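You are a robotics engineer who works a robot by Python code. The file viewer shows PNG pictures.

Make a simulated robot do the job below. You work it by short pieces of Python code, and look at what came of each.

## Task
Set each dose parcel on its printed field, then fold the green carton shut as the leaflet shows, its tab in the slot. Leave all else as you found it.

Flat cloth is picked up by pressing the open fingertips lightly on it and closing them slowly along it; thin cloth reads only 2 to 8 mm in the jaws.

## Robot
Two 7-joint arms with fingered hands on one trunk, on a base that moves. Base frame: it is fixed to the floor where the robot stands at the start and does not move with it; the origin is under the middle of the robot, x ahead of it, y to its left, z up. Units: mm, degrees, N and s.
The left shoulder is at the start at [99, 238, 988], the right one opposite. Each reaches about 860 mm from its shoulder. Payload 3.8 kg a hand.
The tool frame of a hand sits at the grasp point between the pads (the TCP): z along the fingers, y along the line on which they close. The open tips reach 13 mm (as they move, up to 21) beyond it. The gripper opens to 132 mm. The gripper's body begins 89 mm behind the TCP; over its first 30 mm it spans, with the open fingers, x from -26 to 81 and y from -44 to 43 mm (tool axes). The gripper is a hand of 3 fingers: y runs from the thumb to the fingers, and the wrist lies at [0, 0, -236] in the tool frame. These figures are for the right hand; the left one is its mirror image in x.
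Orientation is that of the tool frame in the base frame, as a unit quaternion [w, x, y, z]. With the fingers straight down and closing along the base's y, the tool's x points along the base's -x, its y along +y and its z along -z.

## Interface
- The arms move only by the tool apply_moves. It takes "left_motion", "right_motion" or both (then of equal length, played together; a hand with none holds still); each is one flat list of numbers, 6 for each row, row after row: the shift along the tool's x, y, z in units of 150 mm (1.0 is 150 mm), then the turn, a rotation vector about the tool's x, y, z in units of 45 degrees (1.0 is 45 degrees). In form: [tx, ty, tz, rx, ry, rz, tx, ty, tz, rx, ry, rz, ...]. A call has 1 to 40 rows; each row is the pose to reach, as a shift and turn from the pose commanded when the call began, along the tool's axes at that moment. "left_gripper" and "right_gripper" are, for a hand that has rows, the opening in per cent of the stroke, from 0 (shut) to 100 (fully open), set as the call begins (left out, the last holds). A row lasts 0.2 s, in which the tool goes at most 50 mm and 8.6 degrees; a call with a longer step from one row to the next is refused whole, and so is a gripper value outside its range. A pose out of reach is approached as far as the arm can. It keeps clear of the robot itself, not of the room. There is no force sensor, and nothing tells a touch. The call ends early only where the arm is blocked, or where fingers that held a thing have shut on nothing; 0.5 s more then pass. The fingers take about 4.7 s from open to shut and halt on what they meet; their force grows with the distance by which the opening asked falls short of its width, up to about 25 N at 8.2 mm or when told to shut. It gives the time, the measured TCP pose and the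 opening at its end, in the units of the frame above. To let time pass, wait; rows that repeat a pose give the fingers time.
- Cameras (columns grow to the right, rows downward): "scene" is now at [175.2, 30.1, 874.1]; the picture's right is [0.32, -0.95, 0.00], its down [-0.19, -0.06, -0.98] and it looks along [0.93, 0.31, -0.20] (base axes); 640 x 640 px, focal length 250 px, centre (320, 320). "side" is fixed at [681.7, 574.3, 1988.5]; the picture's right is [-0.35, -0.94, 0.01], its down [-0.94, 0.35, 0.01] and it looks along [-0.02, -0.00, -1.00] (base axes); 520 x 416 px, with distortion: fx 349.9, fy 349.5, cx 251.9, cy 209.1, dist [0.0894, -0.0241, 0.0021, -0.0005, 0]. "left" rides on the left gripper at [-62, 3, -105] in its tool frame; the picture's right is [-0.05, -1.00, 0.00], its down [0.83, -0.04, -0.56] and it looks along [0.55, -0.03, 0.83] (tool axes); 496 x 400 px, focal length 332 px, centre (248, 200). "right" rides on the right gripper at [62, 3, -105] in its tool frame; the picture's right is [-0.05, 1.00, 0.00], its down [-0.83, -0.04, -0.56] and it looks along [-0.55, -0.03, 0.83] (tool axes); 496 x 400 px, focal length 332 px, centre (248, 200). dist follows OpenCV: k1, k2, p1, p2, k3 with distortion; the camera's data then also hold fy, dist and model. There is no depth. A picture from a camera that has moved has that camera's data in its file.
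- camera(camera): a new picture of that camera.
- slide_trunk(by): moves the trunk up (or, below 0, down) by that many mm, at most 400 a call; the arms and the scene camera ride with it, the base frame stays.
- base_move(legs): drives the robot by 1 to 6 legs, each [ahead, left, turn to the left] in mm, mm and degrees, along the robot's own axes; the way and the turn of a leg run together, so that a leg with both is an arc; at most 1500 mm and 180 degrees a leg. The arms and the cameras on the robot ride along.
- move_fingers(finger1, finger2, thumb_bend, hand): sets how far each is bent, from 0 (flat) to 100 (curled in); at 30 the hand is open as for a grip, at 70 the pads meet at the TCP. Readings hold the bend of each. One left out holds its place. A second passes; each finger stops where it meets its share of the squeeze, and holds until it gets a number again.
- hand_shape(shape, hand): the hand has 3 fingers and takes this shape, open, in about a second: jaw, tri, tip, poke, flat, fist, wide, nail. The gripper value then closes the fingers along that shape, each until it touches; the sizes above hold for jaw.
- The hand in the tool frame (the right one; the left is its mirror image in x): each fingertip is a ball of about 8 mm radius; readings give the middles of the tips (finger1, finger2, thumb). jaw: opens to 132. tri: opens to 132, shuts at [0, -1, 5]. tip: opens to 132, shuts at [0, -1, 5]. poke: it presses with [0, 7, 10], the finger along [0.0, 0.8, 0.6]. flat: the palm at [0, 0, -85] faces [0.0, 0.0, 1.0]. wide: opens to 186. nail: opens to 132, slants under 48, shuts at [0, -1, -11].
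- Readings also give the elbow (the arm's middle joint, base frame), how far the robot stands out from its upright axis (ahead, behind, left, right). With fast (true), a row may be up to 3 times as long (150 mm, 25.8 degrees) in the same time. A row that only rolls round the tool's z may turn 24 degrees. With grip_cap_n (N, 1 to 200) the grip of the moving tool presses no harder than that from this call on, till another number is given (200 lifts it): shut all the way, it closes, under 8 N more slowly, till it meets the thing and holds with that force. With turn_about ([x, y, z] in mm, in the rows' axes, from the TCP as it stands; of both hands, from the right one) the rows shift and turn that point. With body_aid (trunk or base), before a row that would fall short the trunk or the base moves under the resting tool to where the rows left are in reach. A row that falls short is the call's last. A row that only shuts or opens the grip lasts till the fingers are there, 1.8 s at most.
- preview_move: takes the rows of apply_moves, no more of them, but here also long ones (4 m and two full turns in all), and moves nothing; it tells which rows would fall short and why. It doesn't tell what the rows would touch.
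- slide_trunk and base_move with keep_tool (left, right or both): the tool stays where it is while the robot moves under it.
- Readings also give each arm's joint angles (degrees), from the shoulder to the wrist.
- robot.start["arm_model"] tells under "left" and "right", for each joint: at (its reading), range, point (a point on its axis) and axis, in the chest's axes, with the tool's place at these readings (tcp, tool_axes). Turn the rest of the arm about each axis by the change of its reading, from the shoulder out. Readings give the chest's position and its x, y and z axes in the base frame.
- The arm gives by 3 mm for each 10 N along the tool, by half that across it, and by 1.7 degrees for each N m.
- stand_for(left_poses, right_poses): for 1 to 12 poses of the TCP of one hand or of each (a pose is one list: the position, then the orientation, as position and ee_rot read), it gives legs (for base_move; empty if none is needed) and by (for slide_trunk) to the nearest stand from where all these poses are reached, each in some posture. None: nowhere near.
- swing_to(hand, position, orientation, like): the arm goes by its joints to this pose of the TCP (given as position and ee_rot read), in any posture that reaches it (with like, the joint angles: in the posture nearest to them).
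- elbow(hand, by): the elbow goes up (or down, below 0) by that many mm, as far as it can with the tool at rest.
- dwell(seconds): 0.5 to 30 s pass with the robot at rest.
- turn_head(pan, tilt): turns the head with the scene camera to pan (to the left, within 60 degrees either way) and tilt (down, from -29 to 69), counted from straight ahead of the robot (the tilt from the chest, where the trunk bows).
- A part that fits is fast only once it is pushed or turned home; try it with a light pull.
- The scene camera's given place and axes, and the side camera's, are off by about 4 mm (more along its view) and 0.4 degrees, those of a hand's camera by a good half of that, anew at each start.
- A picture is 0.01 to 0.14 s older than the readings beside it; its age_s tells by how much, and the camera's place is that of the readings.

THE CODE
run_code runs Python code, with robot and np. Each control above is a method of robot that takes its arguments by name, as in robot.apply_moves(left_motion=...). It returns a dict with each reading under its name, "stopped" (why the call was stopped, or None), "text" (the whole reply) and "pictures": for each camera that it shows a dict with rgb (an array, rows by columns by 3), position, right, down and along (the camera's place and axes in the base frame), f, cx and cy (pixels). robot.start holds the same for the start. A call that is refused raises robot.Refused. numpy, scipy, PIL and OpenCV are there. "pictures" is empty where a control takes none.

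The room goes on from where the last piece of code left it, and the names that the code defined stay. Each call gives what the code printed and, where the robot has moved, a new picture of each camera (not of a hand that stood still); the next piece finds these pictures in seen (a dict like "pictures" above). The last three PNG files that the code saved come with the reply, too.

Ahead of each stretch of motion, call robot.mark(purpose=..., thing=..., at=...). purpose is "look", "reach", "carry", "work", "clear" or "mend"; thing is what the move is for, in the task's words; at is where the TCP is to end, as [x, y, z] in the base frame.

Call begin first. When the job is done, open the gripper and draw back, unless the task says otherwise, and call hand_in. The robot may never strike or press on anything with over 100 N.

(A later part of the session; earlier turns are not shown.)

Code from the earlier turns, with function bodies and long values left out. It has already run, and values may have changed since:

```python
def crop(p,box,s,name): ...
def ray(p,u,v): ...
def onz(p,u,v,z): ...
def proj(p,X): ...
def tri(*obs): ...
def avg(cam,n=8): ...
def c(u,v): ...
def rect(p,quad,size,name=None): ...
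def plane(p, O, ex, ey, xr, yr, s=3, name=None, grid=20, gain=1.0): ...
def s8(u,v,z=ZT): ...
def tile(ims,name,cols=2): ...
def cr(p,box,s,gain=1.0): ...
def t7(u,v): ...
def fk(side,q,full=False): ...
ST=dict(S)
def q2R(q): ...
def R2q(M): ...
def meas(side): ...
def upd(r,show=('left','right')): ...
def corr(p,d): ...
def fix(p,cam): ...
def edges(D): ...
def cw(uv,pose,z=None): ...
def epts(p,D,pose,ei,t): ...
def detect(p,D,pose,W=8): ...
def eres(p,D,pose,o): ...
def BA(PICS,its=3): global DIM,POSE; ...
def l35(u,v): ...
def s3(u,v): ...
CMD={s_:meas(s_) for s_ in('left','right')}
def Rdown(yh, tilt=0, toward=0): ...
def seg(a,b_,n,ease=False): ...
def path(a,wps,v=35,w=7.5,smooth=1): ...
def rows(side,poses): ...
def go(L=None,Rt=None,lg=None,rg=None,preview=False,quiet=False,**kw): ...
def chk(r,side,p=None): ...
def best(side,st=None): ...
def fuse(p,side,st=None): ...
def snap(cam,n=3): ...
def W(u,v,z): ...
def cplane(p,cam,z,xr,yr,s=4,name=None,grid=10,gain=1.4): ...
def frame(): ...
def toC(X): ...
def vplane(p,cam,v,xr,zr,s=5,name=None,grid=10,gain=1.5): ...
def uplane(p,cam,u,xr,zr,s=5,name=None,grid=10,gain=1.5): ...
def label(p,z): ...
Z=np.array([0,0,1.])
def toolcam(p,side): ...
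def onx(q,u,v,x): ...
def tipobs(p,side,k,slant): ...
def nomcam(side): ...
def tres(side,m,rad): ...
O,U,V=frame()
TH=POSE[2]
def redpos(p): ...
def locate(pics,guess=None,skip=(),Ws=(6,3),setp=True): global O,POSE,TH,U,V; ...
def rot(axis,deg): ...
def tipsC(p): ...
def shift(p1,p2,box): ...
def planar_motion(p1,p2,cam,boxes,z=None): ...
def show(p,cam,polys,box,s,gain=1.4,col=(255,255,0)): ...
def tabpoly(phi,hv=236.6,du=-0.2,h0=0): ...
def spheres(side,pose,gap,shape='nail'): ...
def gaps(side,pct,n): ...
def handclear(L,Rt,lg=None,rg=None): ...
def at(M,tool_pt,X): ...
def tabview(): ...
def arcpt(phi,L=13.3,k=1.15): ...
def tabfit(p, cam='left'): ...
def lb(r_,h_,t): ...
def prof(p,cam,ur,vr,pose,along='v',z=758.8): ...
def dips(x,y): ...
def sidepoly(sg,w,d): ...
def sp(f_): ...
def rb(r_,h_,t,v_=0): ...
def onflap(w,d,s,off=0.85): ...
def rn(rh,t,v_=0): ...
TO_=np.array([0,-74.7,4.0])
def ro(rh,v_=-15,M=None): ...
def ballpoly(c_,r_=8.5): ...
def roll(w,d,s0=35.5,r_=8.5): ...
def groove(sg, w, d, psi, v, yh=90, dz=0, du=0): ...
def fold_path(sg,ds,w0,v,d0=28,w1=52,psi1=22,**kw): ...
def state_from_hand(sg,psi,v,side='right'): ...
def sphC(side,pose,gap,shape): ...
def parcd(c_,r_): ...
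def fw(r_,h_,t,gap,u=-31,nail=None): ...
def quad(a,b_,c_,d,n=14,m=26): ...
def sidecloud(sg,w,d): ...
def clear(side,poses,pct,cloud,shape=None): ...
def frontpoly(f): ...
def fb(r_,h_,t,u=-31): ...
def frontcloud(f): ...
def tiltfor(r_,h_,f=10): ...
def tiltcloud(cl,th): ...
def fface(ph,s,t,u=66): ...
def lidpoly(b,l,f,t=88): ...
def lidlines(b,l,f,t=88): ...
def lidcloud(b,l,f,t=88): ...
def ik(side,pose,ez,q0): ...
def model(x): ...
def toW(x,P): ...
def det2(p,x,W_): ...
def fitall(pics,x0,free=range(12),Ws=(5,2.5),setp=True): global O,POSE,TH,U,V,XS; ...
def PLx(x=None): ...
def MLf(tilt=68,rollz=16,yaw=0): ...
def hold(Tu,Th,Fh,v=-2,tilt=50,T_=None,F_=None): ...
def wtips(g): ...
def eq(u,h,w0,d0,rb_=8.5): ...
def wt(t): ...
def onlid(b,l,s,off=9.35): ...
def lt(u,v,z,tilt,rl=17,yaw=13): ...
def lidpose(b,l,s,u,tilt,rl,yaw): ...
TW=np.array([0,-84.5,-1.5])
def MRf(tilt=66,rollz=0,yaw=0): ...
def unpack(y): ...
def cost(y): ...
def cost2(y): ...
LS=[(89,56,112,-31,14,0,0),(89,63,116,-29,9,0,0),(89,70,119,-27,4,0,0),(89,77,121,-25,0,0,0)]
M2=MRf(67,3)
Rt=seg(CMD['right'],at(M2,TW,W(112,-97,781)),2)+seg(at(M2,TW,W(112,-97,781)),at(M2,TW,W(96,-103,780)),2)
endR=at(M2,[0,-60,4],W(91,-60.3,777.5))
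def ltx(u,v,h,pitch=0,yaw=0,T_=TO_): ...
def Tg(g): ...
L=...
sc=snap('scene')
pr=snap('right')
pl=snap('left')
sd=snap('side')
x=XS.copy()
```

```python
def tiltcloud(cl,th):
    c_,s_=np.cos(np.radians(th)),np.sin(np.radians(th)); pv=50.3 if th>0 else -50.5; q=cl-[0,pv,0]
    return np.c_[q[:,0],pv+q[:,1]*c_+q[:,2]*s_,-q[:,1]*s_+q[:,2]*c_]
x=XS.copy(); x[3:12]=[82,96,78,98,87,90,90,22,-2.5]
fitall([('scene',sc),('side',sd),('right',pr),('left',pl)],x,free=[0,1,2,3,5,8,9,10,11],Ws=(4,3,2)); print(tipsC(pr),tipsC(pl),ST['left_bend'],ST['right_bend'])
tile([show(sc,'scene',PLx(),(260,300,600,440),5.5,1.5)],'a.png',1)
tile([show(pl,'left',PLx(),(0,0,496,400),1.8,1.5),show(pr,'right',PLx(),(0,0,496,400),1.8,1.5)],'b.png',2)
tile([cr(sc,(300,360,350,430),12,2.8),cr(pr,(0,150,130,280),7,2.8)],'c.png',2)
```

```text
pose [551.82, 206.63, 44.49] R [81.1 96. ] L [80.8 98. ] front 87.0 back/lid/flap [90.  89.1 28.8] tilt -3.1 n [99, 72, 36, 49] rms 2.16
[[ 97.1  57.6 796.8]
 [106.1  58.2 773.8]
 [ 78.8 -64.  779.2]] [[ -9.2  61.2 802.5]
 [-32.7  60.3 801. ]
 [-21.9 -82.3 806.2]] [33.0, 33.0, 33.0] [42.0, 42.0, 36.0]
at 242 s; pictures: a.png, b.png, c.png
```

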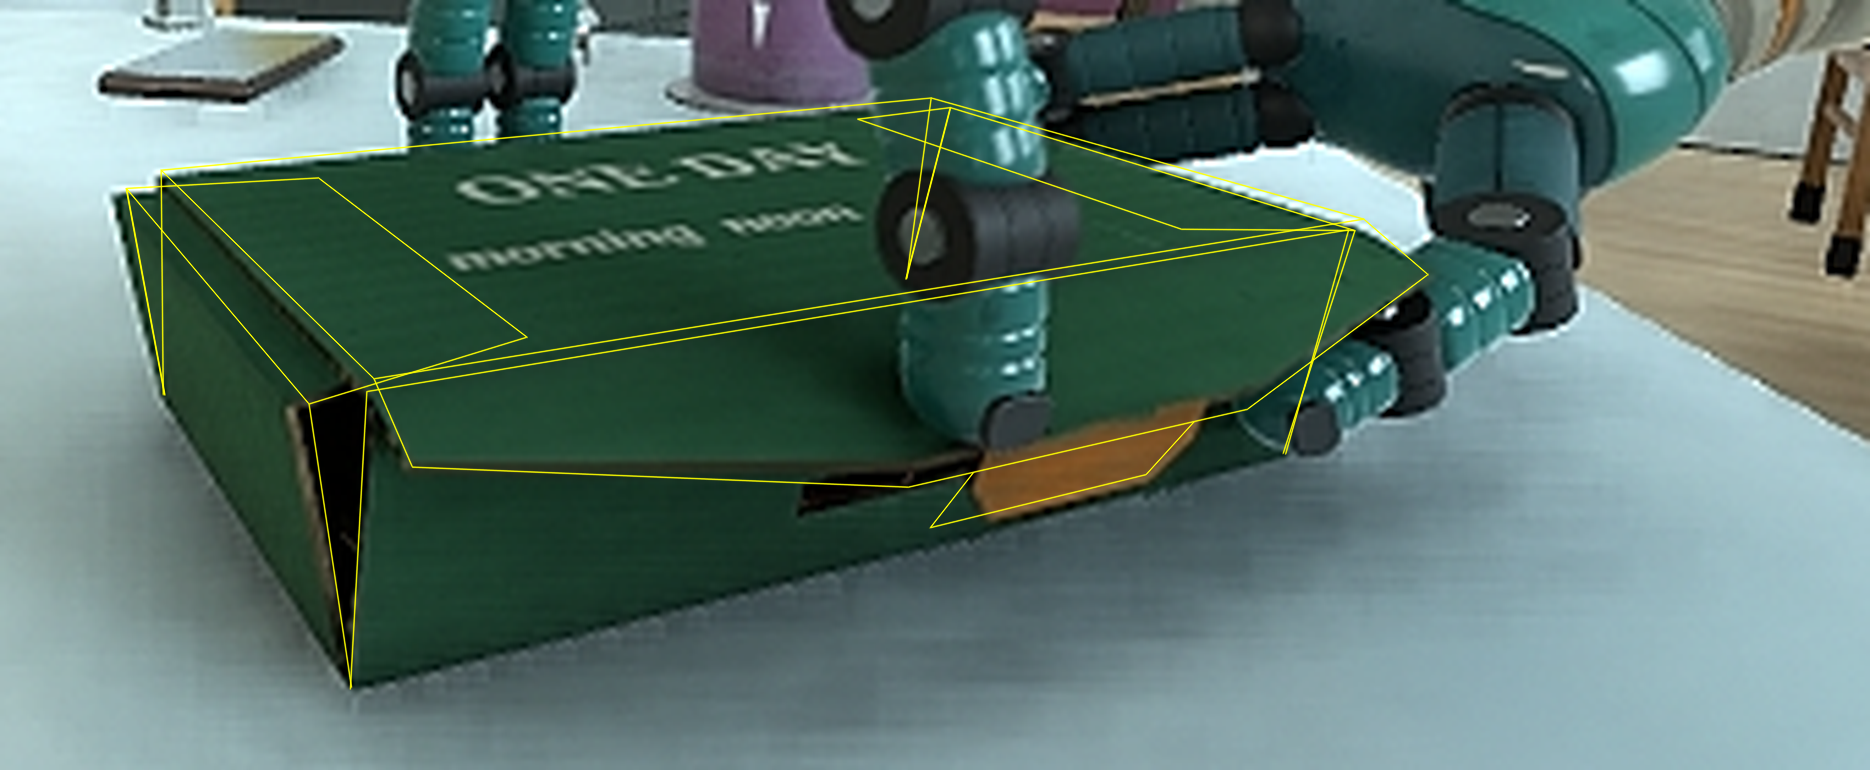

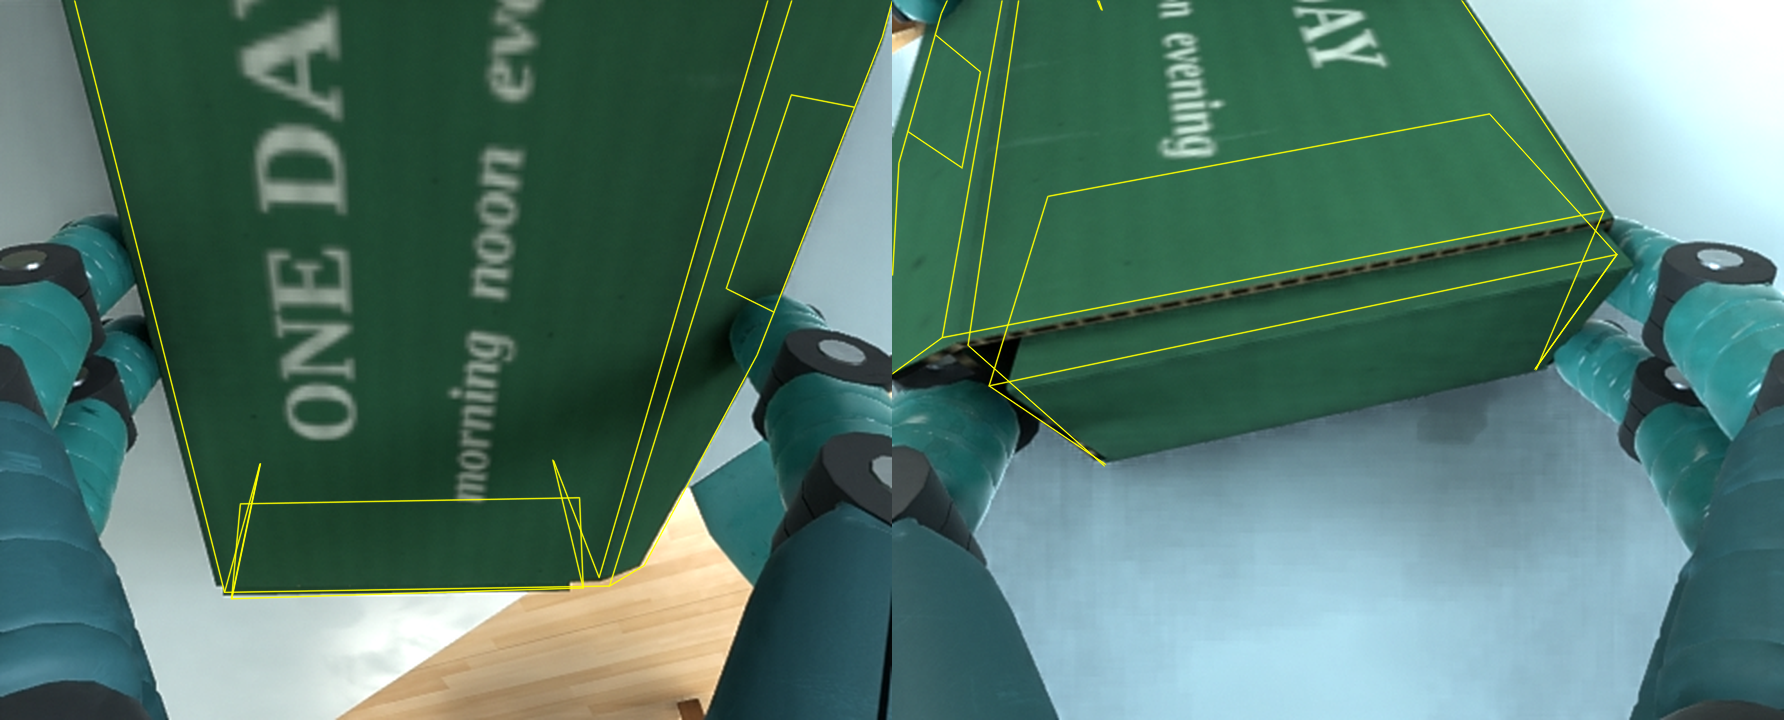

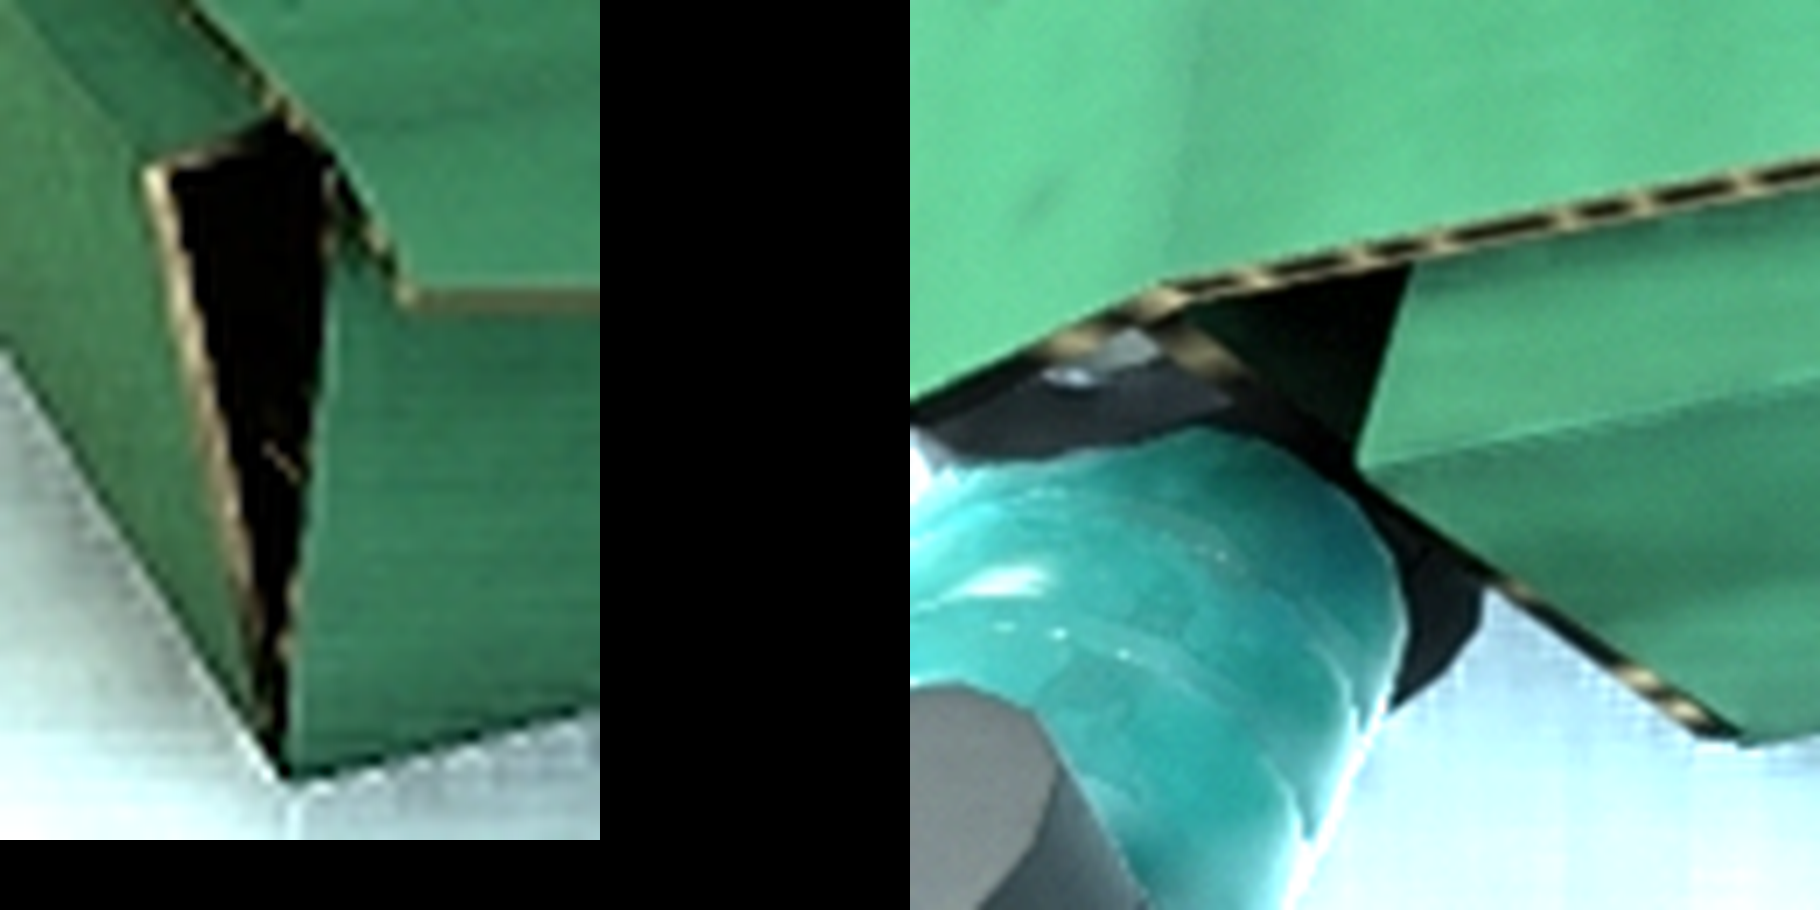

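```python
cR=CMD['right']; Fp=cR[0]+cR[1]@[0,54,5]; Mn=rot(U,2.2)@cR[1]
eR=at(Mn,[0,54,5],Fp-3.5*Z); print(toC(eR[0]+eR[1]@[0,-70,3])-toC(cR[0]+cR[1]@[0,-70,3]))
cLf=CMD['left']
L=[(cLf[0]+dv*V+dz*Z,cLf[1]) for dv,dz in[(1.5,-3.5),(3.5,-7.5),(4,-11.5)]]
go(L=L,Rt=seg(cR,eR,2),lg=86)
sc=snap('scene',2); pr=snap('right',2); pl=snap('left',2); sd=snap('side',2)
x=XS.copy(); x[3:12]=[81,96,79,98,86,90,89,55,-2]
fitall([('scene',sc),('side',sd),('right',pr),('left',pl)],x,free=[0,1,2,3,5,11],Ws=(3,2)); print(tipsC(pr),tipsC(pl))
tile([show(sc,'scene',PLx(),(260,300,600,440),5.5,1.5),cr(sc,(260,300,600,440),5.5,1.9)],'a.png',1)
tile([show(pl,'left',PLx(),(0,0,496,400),1.8,1.5),show(pr,'right',PLx(),(0,0,496,400),1.8,1.5)],'b.png',2)
```

```text
[-0.   0.3 -8.2]
left [534.3, 218.8, 797.0] [0.005, 0.391, 0.92, 0.001] gap 112.1 tips [[-11.7, 61.8, 6.4], [12.0, 61.4, 6.5], [0.0, -61.3, 6.0]] q [111.3, 51.1, -63.7, 116.9, -89.0, 97.3, -49.0]
right [621.0, 141.1, 778.1] [-0.47, 0.376, 0.742, 0.295] gap 97.3 tips [[12.6, 53.6, 4.3], [-11.6, 54.4, 4.9], [0.3, -67.8, 4.5]] q [92.5, 52.9, -61.5, 73.4, 144.3, -76.0, -6.5]
  err left [2.6 0.1 2.8] [-0.1 -0.6 -0.4] t 242.7
  err right [-0.4  0.9  1.7] [-0.1  0.  -0.1] t 242.7
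pose [551.3, 205.69, 43.98] R [81.3 96. ] L [79. 98.] front 86.0 back/lid/flap [90. 89. 55.] tilt -0.9 n [109, 63, 47, 62] rms 2.27
[[ 96.1  58.9 792. ]
 [105.2  59.8 769.6]
 [ 77.7 -59.8 770.5]] [[ -9.9  58.6 790.9]
 [-33.6  58.2 790.5]
 [-21.6 -64.5 790.5]]
at 243 s; pictures: scene, right, left, side, a.png, b.png
```

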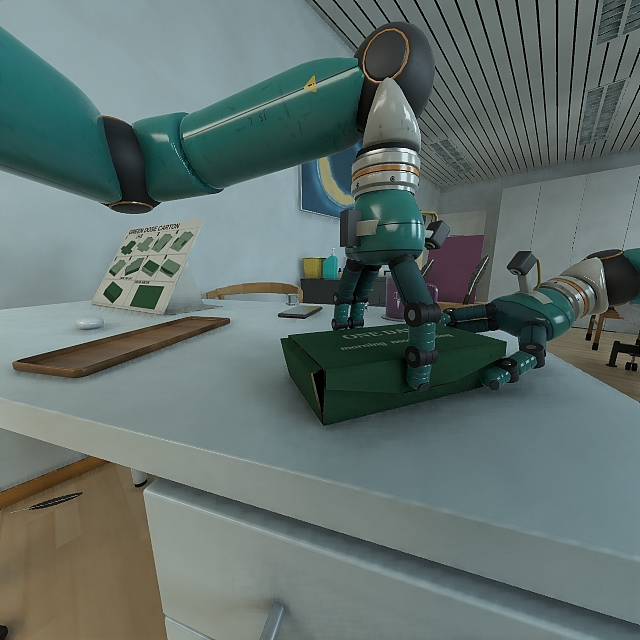

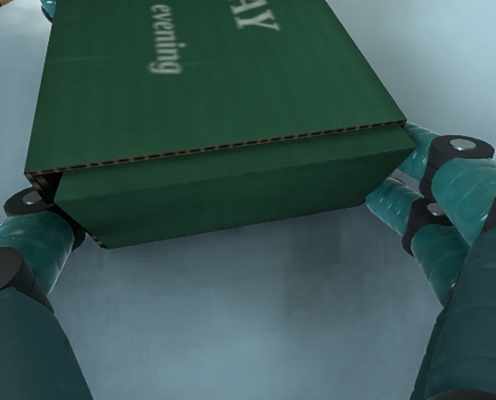

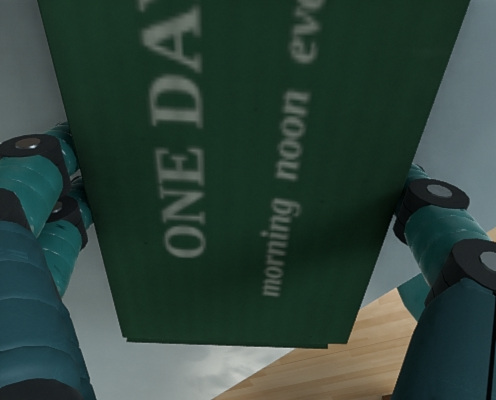

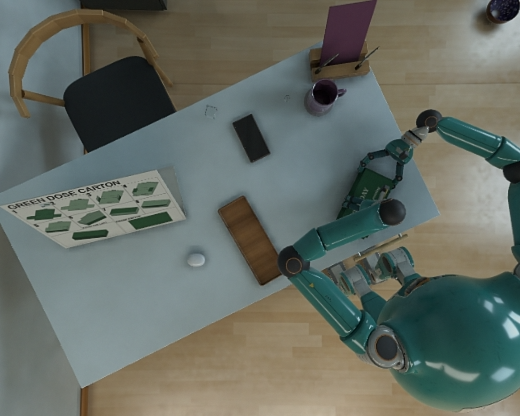

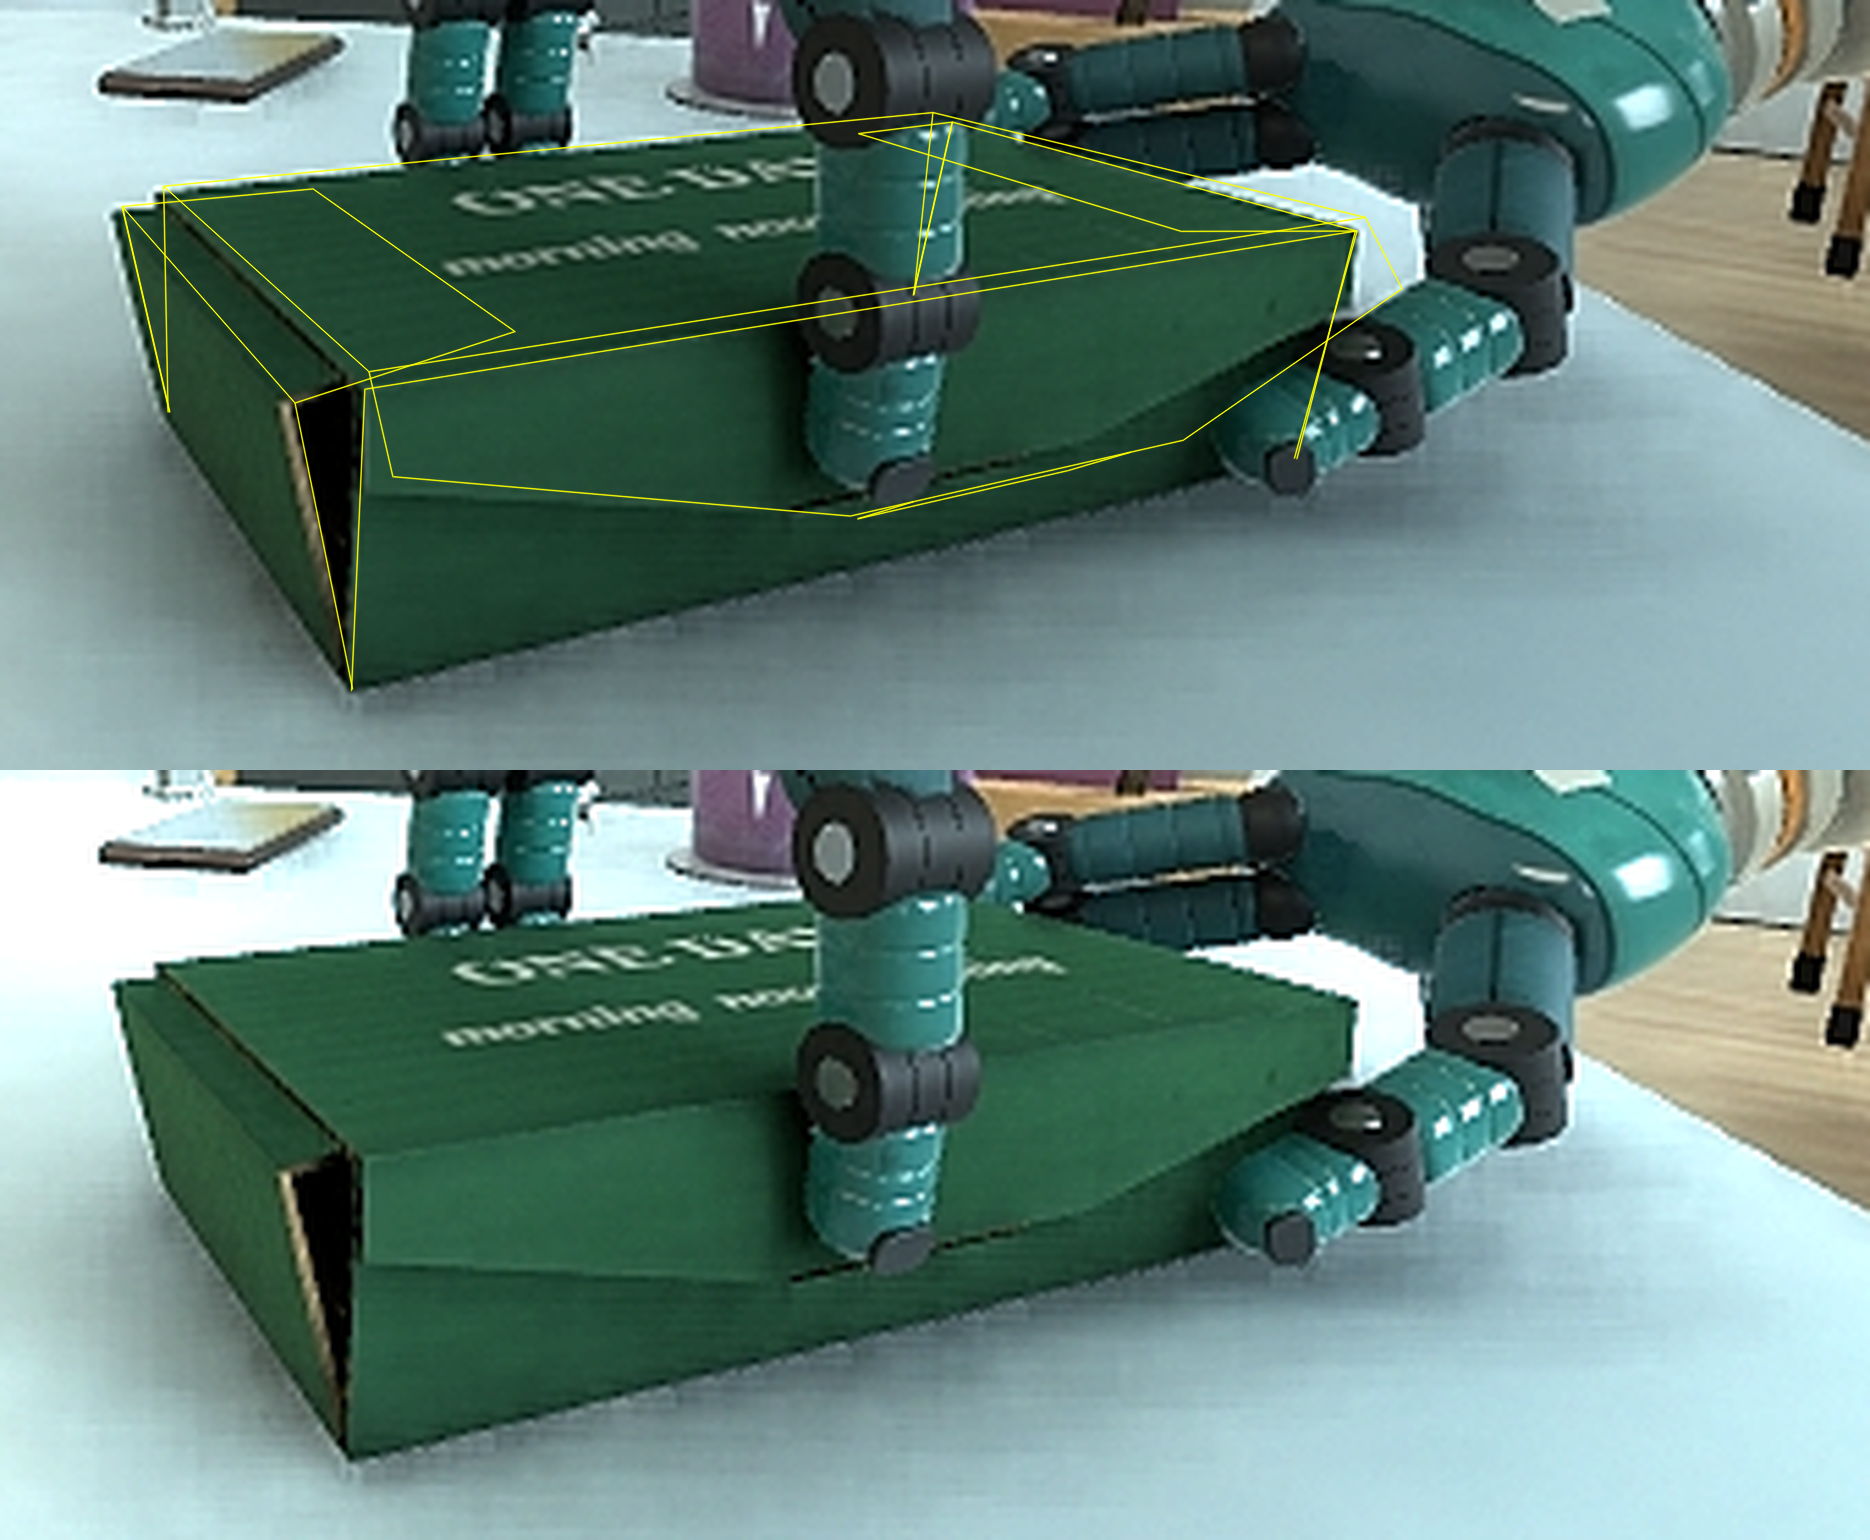

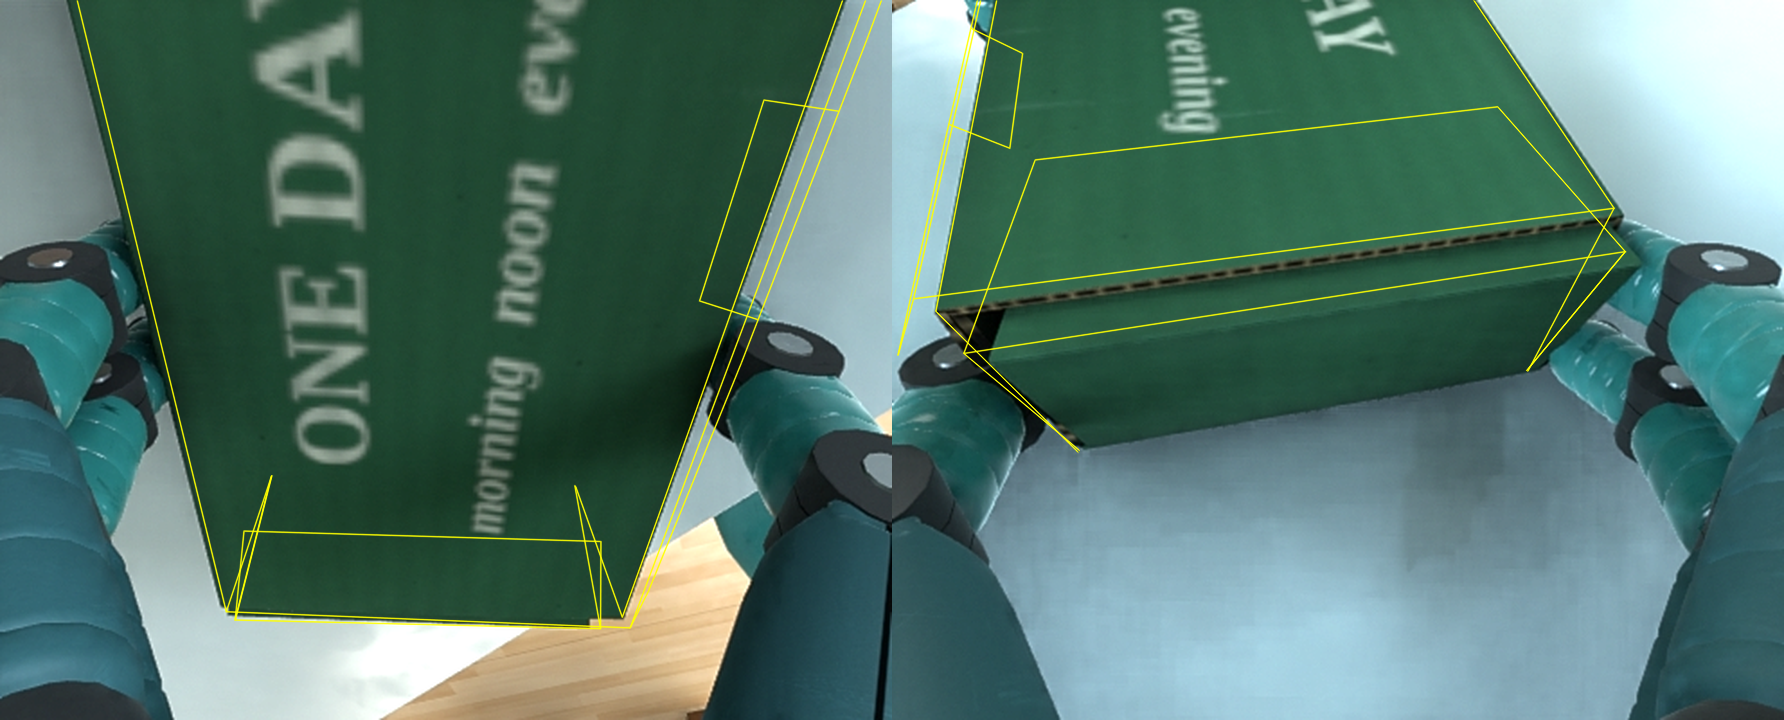

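```python
cLf=CMD['left']
go(L=[(cLf[0]+1*V-2.5*Z,cLf[1]),(cLf[0]+2*V-5*Z,cLf[1]),(cLf[0]+2.5*V-5*Z,cLf[1])],lg=78.5)
sc=snap('scene',3); pr=snap('right',2); pl=snap('left',2); sd=snap('side',2)
x=XS.copy(); x[3:12]=[80,98,77,100,88,89,91,90,-0.5]
fitall([('scene',sc),('side',sd),('right',pr),('left',pl)],x,free=[0,1,2,3,5,8,9,11],Ws=(3,2)); print(tipsC(pr),tipsC(pl))
tile([show(sc,'scene',PLx(),(260,300,600,440),5.5,1.5),cr(sc,(310,340,520,430),8.5,2.2)],'a.png',1)
tile([cr(pr,(0,130,140,270),6,2.5),cr(pl,(300,130,496,370),3.5,2)],'b.png',2)
```

```text
left [534.4, 220.0, 793.1] [0.006, 0.389, 0.921, 0.0] gap 104.1 tips [[-12.1, 60.2, 5.2], [11.7, 60.3, 4.9], [-0.1, -61.4, 3.8]] q [110.8, 51.3, -63.9, 116.9, -89.6, 96.9, -49.3]
  err left [ 0.9 -0.5  3.9] [-0.3 -0.6 -0.1] t 243.8
pose [550.46, 204.59, 43.88] R [81.9 98. ] L [ 79.7 100. ] front 88.0 back/lid/flap [86.7 92.6 90. ] tilt -1.3 n [103, 76, 46, 49] rms 2.8
[[ 95.9  60.1 792. ]
 [104.4  60.6 769.4]
 [ 77.5 -58.6 770.4]] [[-10.   59.6 788.5]
 [-33.8  59.5 788.5]
 [-21.4 -62.1 789.2]]
at 244 s; pictures: scene, left, side, a.png, b.png
```

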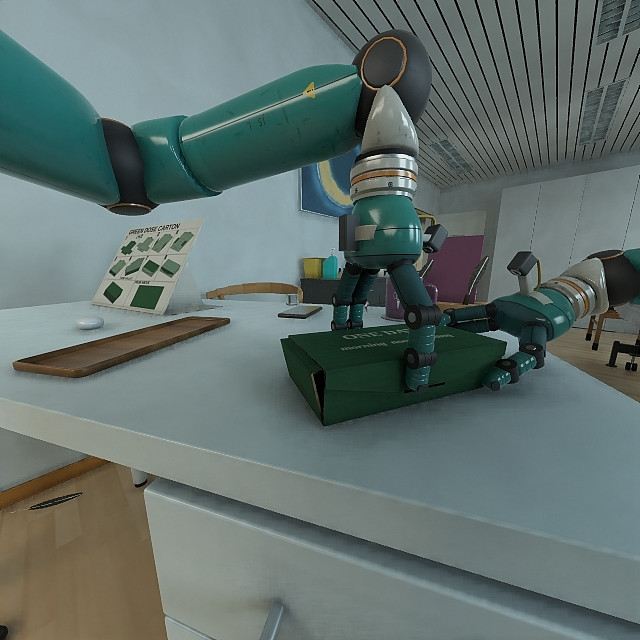

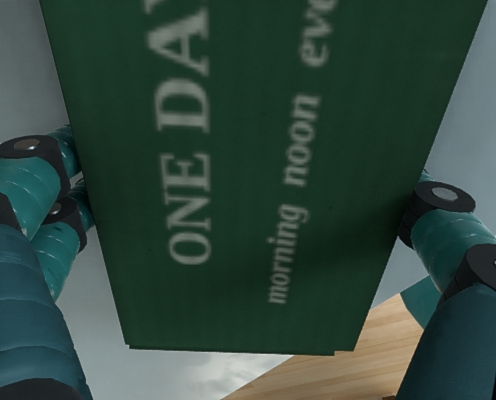

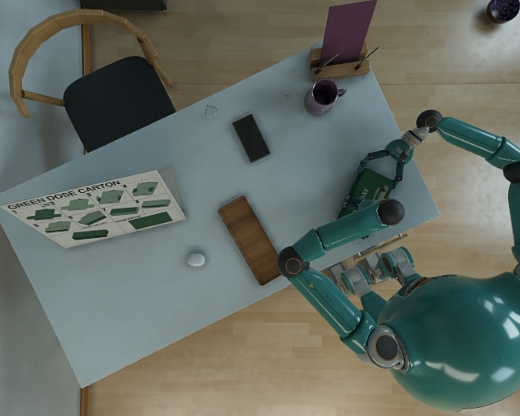

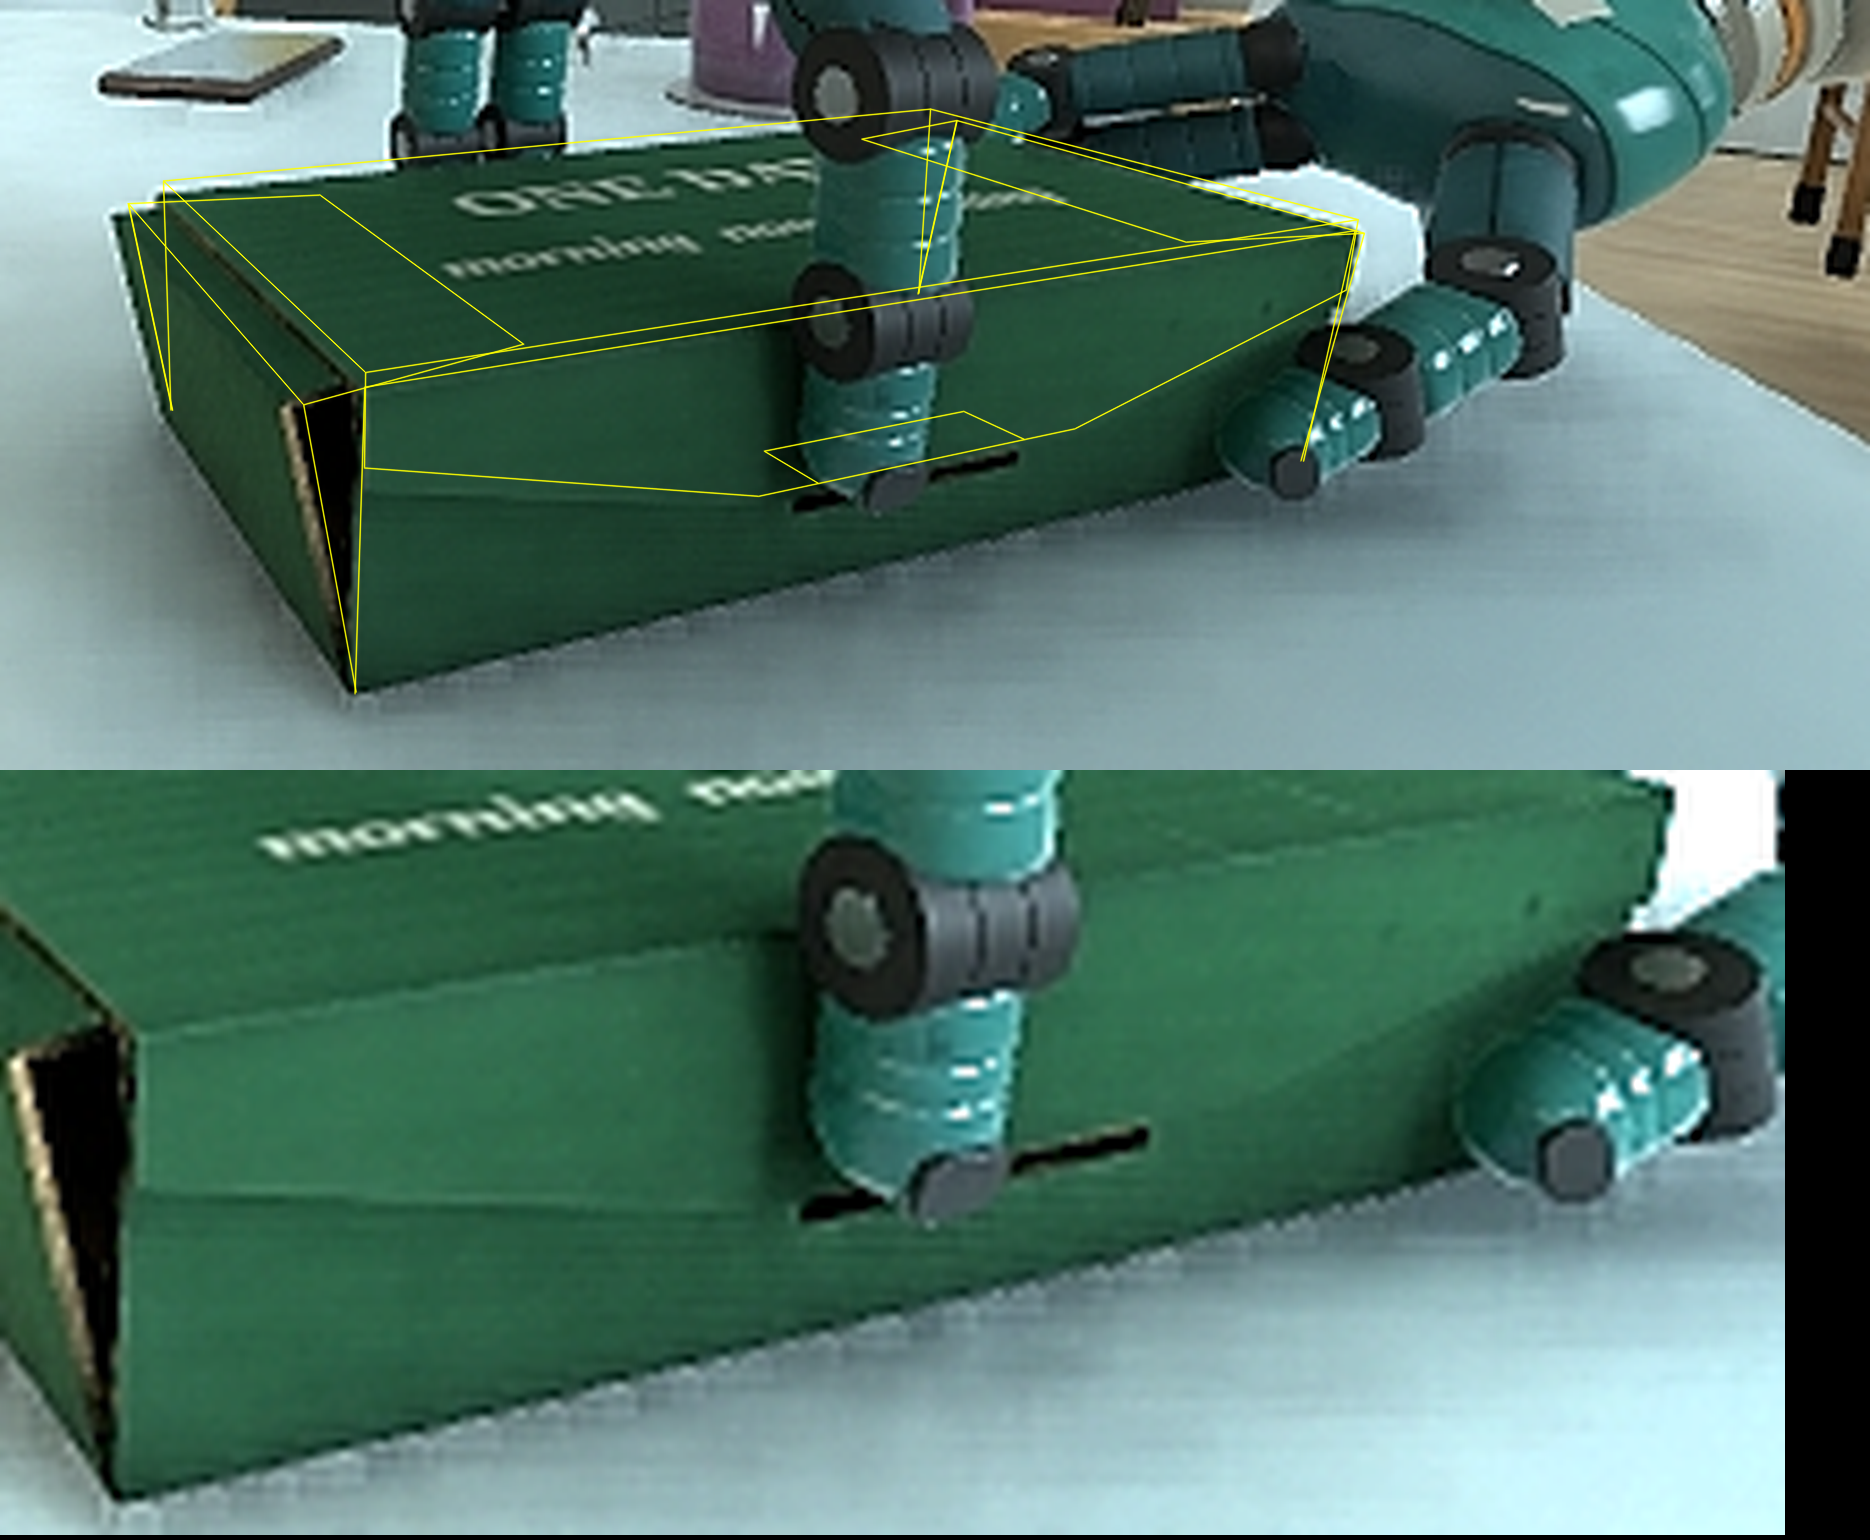

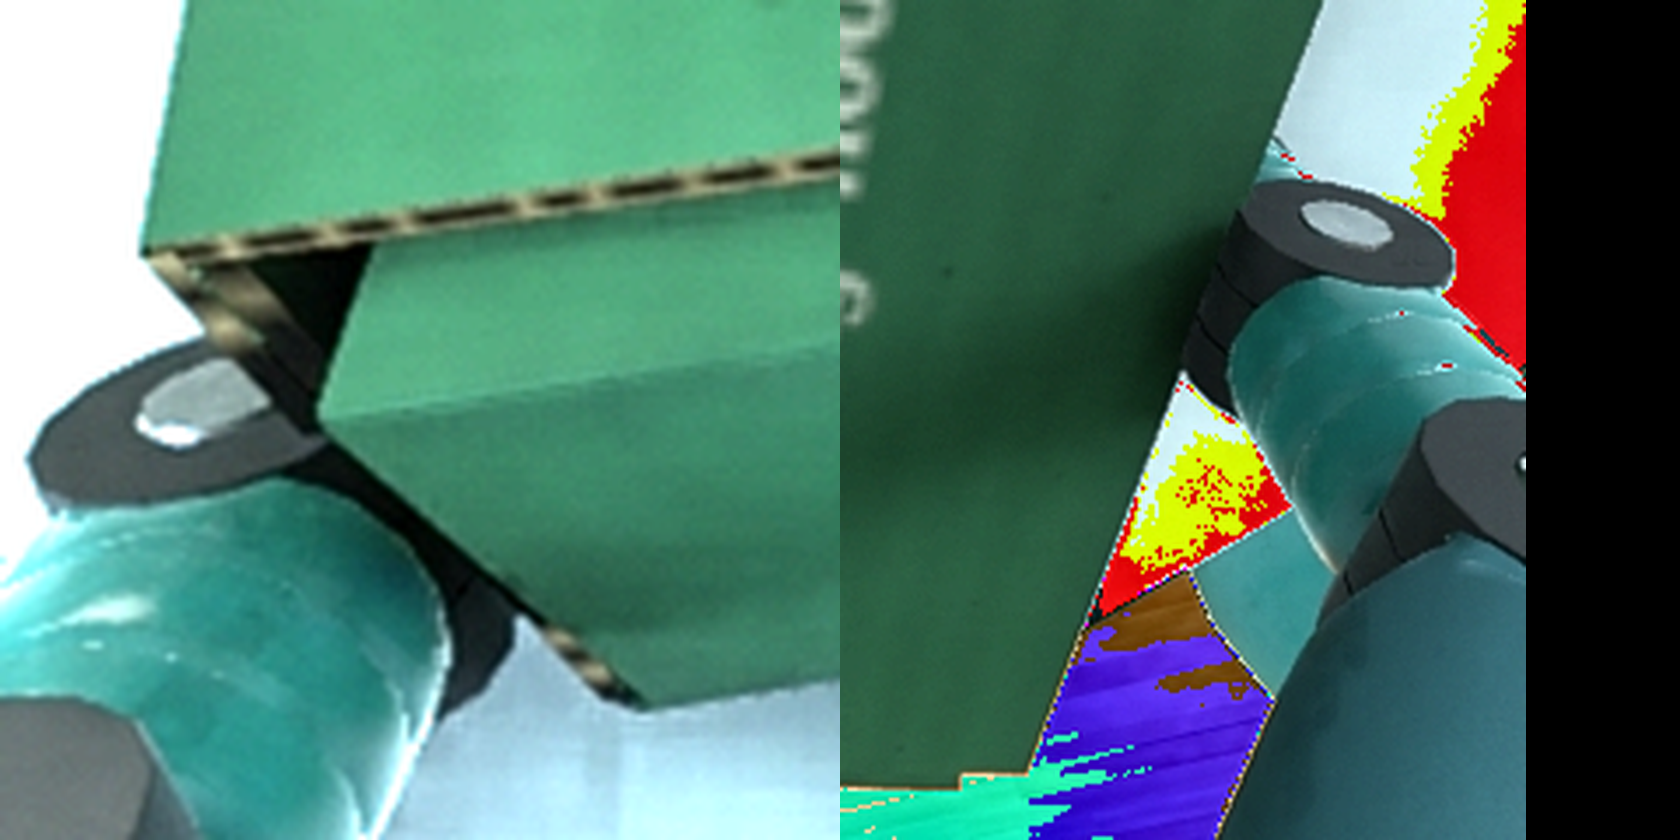

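```python
cLf=CMD['left']
robot.mark(purpose='clear',thing='lid flap of the green carton',at=(cLf[0]+3.5*Z).tolist())
go(L=[(cLf[0]+2*Z,cLf[1]),(cLf[0]+3.5*Z-0.5*V,cLf[1]),(cLf[0]+3.5*Z-1*V,cLf[1])],lg=88)
sc=snap('scene',3); pr=snap('right',2); pl=snap('left',2); sd=snap('side',2); print(tipsC(pr),tipsC(pl))
tile([cr(sc,(260,300,600,440),5.5,1.5),cr(sc,(310,340,520,430),8.5,2.2)],'a.png',1)
tile([cr(pr,(0,130,140,270),6,2.5),cr(pl,(300,130,496,370),3.5,1.6)],'b.png',2)
```

```text
left [534.2, 219.7, 792.2] [0.001, 0.389, 0.921, -0.002] gap 113.2 tips [[-11.7, 66.0, 5.6], [11.3, 65.9, 5.0], [0.9, -66.8, 4.0]] q [110.7, 51.1, -63.9, 116.7, -89.3, 96.9, -49.2]
  err left [ 1.4 -0.1 -0.5] [-0.3 -0.  -0.1] t 244.9
[[ 95.1  59.6 790.3]
 [104.3  61.3 767.8]
 [ 78.2 -60.2 768.7]] [[-11.1  64.2 786.1]
 [-34.1  64.  786.5]
 [-22.9 -68.6 787.9]]
at 245 s; pictures: scene, left, side, a.png, b.png
```

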